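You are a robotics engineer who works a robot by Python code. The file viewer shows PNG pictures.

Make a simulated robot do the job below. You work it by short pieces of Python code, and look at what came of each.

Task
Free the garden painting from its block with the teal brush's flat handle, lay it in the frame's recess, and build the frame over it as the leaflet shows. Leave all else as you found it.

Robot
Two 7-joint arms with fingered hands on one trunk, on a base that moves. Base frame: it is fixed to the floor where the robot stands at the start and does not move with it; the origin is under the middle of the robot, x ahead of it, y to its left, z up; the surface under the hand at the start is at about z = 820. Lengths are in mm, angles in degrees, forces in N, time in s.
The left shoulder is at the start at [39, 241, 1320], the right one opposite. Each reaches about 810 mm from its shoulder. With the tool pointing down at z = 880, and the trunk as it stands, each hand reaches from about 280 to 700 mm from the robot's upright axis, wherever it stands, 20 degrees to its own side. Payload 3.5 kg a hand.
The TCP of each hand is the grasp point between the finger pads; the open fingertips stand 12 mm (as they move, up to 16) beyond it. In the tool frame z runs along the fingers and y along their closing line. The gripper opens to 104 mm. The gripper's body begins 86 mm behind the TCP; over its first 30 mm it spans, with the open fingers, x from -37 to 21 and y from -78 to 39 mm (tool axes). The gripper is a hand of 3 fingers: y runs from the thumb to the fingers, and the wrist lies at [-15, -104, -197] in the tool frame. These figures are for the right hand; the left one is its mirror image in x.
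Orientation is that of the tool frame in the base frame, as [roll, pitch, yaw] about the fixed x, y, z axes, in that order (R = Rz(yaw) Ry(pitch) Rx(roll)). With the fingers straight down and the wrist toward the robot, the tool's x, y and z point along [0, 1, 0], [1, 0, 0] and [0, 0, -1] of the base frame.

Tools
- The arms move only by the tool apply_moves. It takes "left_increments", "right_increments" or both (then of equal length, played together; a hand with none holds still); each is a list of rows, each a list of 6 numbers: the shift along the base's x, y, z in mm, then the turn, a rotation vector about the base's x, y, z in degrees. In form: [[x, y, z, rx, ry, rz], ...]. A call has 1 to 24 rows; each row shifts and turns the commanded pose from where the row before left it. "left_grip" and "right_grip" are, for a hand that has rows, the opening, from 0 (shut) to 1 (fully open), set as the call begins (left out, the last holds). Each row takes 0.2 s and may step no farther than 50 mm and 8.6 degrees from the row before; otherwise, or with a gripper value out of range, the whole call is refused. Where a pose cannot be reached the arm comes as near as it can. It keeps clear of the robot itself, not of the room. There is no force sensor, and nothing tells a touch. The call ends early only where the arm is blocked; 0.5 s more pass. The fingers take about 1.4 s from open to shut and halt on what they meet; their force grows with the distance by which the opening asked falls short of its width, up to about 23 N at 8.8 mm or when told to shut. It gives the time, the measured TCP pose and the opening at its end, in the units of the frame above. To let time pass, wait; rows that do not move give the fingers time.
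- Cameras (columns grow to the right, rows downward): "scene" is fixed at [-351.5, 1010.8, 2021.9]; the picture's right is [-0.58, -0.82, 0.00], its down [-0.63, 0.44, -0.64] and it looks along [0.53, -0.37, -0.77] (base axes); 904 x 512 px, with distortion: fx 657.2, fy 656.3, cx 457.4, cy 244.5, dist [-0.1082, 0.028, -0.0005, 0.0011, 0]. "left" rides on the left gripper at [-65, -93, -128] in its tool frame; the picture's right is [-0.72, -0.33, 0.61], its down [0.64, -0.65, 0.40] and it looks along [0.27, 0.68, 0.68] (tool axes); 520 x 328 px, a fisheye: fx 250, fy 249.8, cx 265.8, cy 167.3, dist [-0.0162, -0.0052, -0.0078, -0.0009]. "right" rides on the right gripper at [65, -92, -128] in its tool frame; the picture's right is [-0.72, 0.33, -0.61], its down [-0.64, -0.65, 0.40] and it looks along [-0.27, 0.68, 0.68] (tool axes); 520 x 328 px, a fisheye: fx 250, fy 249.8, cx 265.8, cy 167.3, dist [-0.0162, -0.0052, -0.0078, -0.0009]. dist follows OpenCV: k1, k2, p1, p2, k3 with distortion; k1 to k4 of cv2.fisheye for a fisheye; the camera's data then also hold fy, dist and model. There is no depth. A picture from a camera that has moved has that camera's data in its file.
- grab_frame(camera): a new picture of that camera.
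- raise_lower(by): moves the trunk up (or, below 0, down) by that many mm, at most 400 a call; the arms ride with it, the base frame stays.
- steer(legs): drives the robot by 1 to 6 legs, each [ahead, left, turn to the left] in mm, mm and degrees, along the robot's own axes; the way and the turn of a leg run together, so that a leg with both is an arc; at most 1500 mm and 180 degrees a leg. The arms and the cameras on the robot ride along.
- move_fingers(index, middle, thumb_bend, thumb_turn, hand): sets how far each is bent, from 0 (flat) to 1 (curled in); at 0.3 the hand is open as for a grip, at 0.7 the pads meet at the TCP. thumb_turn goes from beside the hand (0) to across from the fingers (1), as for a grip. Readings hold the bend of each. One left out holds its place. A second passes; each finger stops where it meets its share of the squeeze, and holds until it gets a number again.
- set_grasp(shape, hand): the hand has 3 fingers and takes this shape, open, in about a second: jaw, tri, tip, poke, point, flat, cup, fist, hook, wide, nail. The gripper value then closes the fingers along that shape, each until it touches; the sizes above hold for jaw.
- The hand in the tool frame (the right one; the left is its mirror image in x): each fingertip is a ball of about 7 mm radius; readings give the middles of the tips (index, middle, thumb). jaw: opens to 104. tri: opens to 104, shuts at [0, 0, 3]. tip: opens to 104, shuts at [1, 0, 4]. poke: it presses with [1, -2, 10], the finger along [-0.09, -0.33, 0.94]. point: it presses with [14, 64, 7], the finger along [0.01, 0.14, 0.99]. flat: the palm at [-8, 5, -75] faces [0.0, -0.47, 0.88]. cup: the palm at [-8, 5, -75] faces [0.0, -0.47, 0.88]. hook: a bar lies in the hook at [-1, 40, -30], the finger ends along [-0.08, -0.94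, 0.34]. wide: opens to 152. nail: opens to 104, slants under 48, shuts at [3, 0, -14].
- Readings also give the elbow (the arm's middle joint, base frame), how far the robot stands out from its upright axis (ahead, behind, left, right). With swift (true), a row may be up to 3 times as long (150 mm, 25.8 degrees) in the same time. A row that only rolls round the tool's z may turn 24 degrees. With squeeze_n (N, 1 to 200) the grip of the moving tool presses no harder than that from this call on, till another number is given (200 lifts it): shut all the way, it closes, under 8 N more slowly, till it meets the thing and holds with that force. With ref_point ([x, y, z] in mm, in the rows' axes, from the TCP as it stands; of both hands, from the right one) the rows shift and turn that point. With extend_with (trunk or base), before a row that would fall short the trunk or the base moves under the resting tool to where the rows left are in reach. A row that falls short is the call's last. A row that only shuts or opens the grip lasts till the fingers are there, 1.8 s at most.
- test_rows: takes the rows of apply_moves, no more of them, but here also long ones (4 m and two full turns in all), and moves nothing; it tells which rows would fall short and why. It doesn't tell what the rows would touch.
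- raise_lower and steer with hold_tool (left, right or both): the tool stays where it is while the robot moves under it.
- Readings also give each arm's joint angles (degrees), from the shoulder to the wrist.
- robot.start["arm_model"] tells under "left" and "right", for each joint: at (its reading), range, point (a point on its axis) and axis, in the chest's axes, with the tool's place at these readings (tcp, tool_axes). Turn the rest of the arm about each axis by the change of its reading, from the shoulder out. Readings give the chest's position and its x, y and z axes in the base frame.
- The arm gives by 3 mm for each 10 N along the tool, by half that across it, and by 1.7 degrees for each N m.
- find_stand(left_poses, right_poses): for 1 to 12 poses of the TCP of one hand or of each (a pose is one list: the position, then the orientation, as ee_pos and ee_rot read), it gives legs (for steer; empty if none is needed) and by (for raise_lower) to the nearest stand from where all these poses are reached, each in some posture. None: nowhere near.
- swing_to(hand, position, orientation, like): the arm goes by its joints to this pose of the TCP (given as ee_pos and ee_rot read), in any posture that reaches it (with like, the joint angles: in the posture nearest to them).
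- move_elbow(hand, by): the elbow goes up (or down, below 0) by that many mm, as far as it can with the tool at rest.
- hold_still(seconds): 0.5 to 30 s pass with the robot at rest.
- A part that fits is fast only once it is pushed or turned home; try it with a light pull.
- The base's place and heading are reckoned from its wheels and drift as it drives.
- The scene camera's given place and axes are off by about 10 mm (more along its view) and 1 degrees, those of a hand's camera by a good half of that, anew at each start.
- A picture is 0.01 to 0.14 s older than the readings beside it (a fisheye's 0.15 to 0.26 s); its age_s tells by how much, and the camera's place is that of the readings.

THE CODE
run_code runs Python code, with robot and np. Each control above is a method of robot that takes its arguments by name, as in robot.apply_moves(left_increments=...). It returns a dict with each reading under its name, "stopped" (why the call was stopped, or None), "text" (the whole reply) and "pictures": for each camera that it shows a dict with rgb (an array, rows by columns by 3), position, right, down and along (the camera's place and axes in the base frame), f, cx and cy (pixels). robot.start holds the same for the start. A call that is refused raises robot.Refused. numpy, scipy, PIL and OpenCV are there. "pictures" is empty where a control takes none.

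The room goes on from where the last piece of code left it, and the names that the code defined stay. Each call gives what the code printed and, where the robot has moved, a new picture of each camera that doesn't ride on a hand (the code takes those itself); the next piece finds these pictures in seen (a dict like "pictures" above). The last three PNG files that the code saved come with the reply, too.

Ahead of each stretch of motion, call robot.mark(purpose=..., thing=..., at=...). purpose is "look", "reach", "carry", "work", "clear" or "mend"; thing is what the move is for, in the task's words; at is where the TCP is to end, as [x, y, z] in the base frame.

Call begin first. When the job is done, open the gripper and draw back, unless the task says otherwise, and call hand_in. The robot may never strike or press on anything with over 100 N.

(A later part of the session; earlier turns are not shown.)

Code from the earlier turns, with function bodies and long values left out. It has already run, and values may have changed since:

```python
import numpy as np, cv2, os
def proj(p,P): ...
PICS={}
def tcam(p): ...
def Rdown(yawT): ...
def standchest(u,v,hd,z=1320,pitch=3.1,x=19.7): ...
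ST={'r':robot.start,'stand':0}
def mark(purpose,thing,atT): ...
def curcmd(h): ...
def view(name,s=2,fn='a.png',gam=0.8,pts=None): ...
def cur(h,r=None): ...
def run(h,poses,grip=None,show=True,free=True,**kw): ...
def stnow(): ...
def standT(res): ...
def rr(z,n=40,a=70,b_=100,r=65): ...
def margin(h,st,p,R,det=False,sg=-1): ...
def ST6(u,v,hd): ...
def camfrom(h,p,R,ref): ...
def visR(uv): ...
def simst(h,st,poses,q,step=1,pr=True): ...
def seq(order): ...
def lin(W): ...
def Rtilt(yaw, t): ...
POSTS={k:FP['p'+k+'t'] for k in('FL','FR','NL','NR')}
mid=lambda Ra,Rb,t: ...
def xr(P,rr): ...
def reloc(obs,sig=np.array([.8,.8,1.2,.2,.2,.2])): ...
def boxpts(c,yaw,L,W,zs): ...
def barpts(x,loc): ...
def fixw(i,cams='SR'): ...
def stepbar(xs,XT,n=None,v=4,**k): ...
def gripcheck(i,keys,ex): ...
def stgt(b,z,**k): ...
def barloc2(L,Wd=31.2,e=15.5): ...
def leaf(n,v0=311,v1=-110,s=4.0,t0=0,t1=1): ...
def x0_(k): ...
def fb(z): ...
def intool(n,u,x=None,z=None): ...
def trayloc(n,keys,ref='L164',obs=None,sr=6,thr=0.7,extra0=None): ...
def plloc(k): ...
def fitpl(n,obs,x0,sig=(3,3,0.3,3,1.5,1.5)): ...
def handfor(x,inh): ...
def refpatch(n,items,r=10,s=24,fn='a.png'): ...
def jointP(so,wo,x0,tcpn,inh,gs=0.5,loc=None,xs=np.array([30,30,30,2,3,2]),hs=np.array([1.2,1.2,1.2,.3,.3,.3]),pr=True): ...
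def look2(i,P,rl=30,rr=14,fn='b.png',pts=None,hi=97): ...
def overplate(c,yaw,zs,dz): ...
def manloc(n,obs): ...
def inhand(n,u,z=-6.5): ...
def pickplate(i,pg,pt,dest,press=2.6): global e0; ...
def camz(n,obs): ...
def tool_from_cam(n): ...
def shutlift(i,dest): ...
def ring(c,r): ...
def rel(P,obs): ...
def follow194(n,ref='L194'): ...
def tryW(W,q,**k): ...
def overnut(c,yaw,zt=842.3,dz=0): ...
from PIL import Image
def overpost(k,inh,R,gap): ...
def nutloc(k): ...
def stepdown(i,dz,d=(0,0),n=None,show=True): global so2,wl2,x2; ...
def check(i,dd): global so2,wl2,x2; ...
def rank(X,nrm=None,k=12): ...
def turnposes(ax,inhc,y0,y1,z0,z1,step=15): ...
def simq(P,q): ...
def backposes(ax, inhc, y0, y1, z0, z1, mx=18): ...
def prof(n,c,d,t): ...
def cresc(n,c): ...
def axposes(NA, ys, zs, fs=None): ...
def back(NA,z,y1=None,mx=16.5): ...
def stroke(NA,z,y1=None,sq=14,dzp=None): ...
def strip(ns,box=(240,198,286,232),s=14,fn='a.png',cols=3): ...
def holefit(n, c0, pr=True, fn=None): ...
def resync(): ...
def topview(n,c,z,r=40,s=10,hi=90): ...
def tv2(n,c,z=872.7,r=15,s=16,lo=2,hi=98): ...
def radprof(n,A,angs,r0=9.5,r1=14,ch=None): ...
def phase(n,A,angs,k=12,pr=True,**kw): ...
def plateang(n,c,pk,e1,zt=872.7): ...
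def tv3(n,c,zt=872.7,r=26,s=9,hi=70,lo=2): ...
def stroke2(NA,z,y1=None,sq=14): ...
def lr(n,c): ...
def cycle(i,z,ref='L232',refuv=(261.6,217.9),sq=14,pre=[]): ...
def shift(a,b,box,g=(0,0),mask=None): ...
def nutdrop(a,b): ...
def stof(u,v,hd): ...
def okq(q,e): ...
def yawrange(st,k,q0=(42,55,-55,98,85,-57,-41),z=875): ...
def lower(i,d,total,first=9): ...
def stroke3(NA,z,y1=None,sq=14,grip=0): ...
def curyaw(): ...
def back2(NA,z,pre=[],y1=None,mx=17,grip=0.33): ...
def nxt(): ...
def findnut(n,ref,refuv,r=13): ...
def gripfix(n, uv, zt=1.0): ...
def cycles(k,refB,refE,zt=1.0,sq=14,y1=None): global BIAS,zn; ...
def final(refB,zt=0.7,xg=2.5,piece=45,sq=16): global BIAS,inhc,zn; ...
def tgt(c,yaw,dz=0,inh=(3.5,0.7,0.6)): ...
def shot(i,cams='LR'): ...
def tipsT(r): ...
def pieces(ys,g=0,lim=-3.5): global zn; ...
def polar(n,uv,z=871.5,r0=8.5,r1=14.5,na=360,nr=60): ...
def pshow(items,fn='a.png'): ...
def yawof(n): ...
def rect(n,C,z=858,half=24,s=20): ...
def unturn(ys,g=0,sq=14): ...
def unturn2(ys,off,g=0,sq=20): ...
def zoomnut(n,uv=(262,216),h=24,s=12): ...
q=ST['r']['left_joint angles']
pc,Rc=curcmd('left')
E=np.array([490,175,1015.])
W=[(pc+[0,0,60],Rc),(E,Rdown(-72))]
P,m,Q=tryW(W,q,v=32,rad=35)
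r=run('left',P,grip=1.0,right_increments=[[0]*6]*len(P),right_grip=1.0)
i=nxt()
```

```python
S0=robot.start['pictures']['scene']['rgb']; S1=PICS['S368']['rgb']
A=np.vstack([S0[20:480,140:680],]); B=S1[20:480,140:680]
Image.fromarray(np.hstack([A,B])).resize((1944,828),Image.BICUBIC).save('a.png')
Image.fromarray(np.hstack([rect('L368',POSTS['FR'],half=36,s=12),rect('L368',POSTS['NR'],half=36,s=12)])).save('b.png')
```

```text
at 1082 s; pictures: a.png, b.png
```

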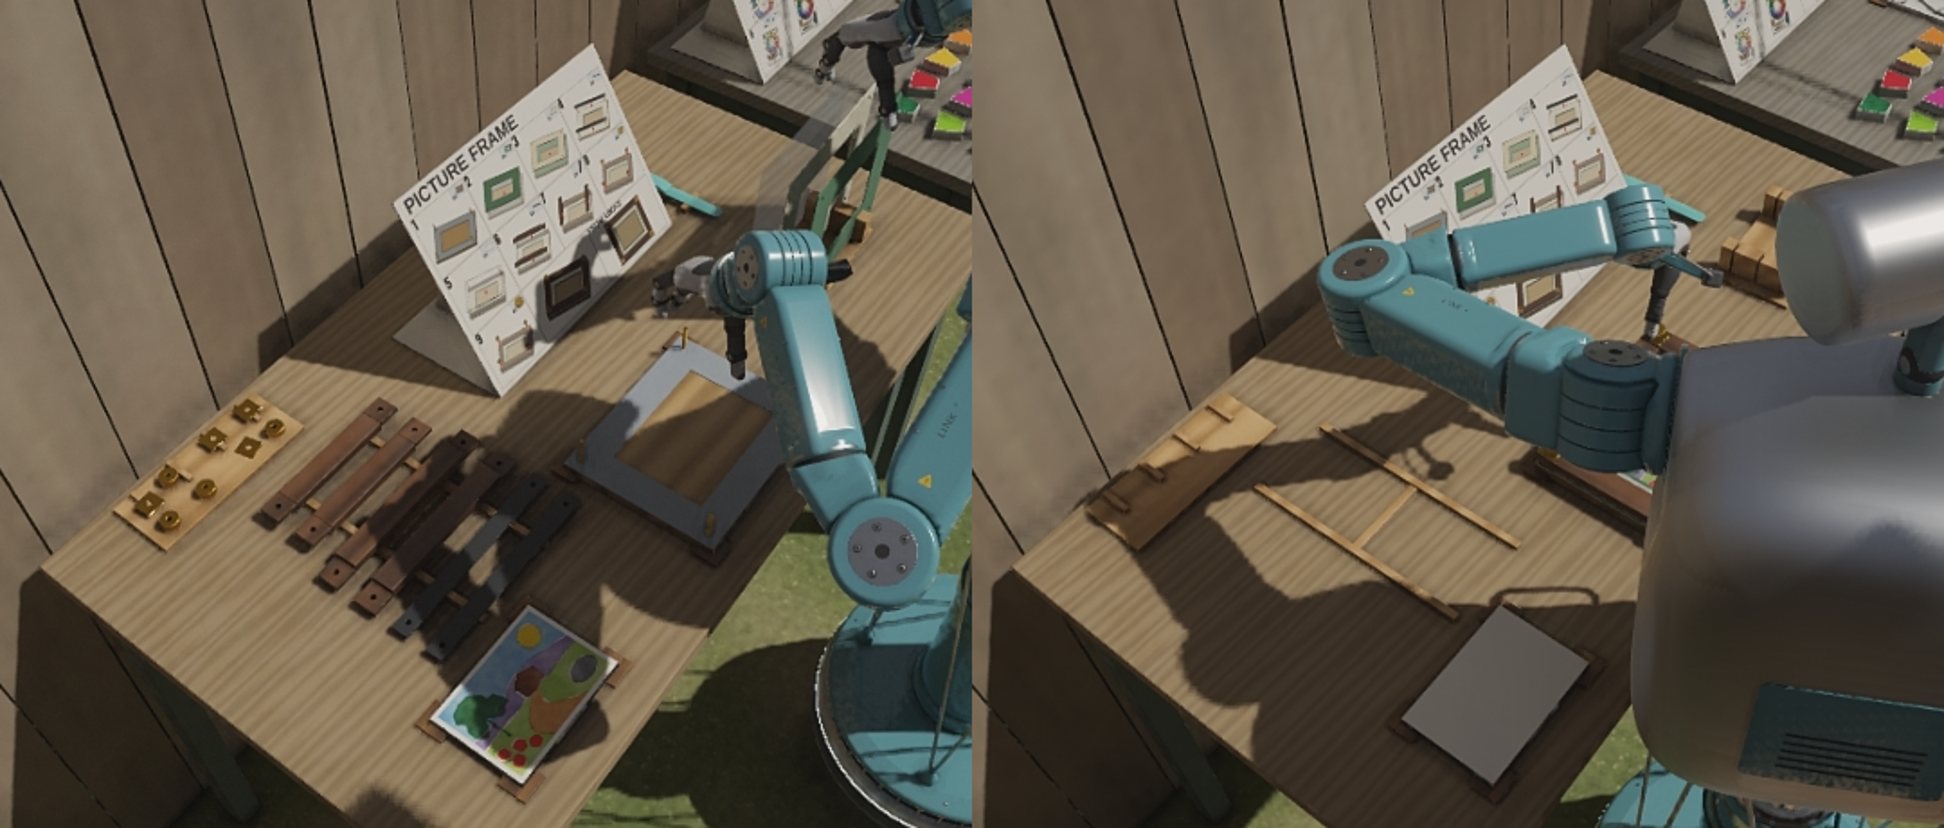

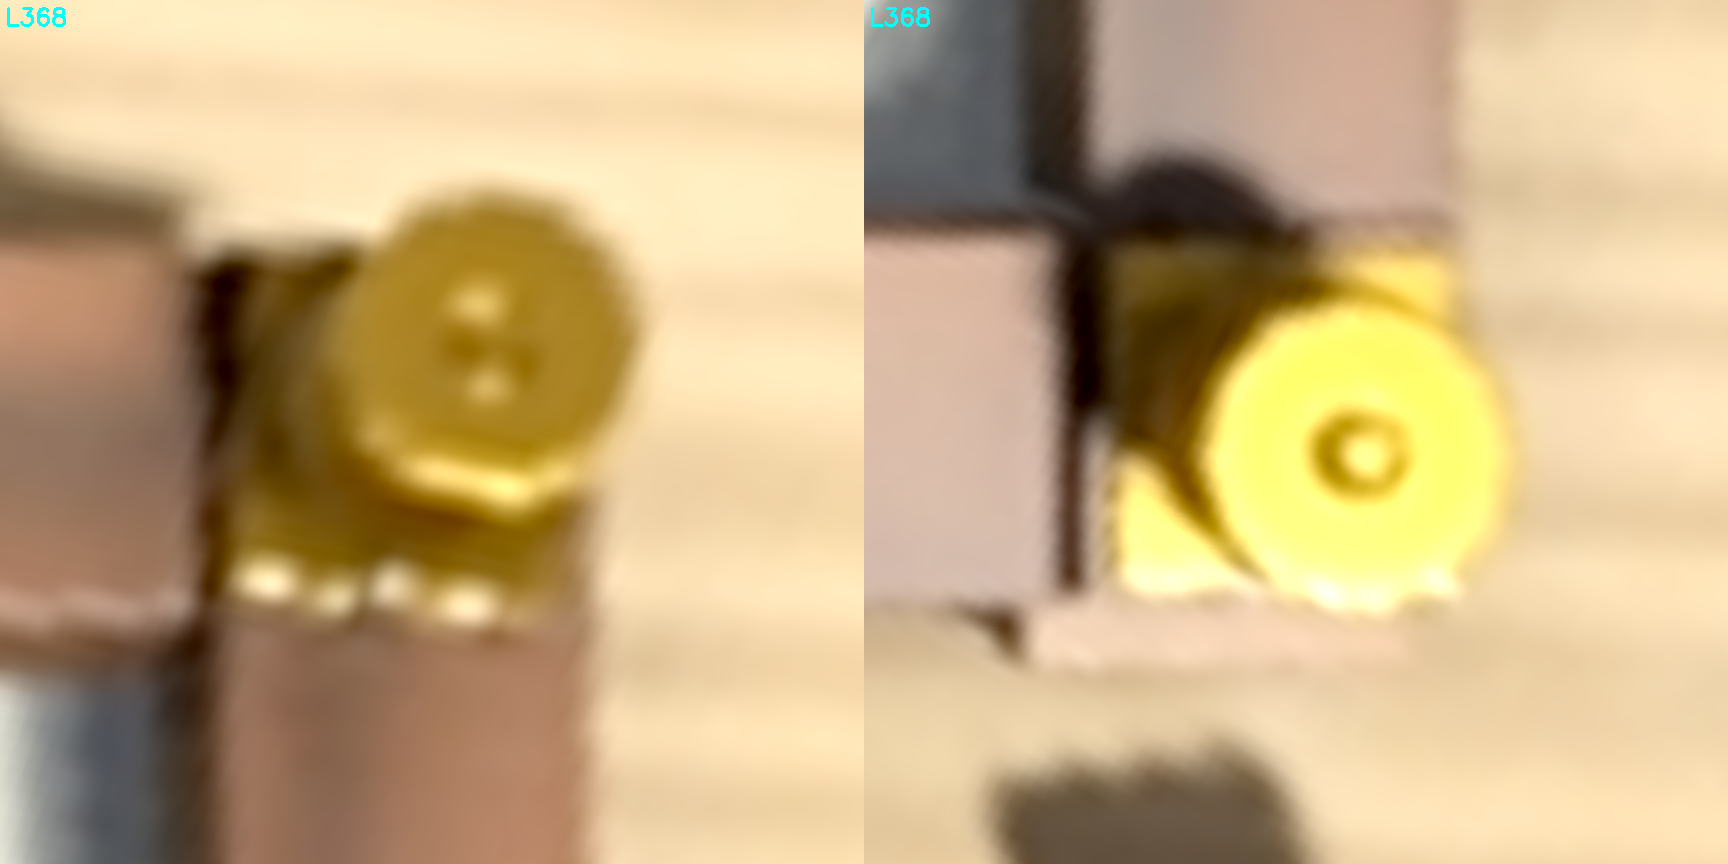

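Request:
hand_in()

```text
Handed in.
```

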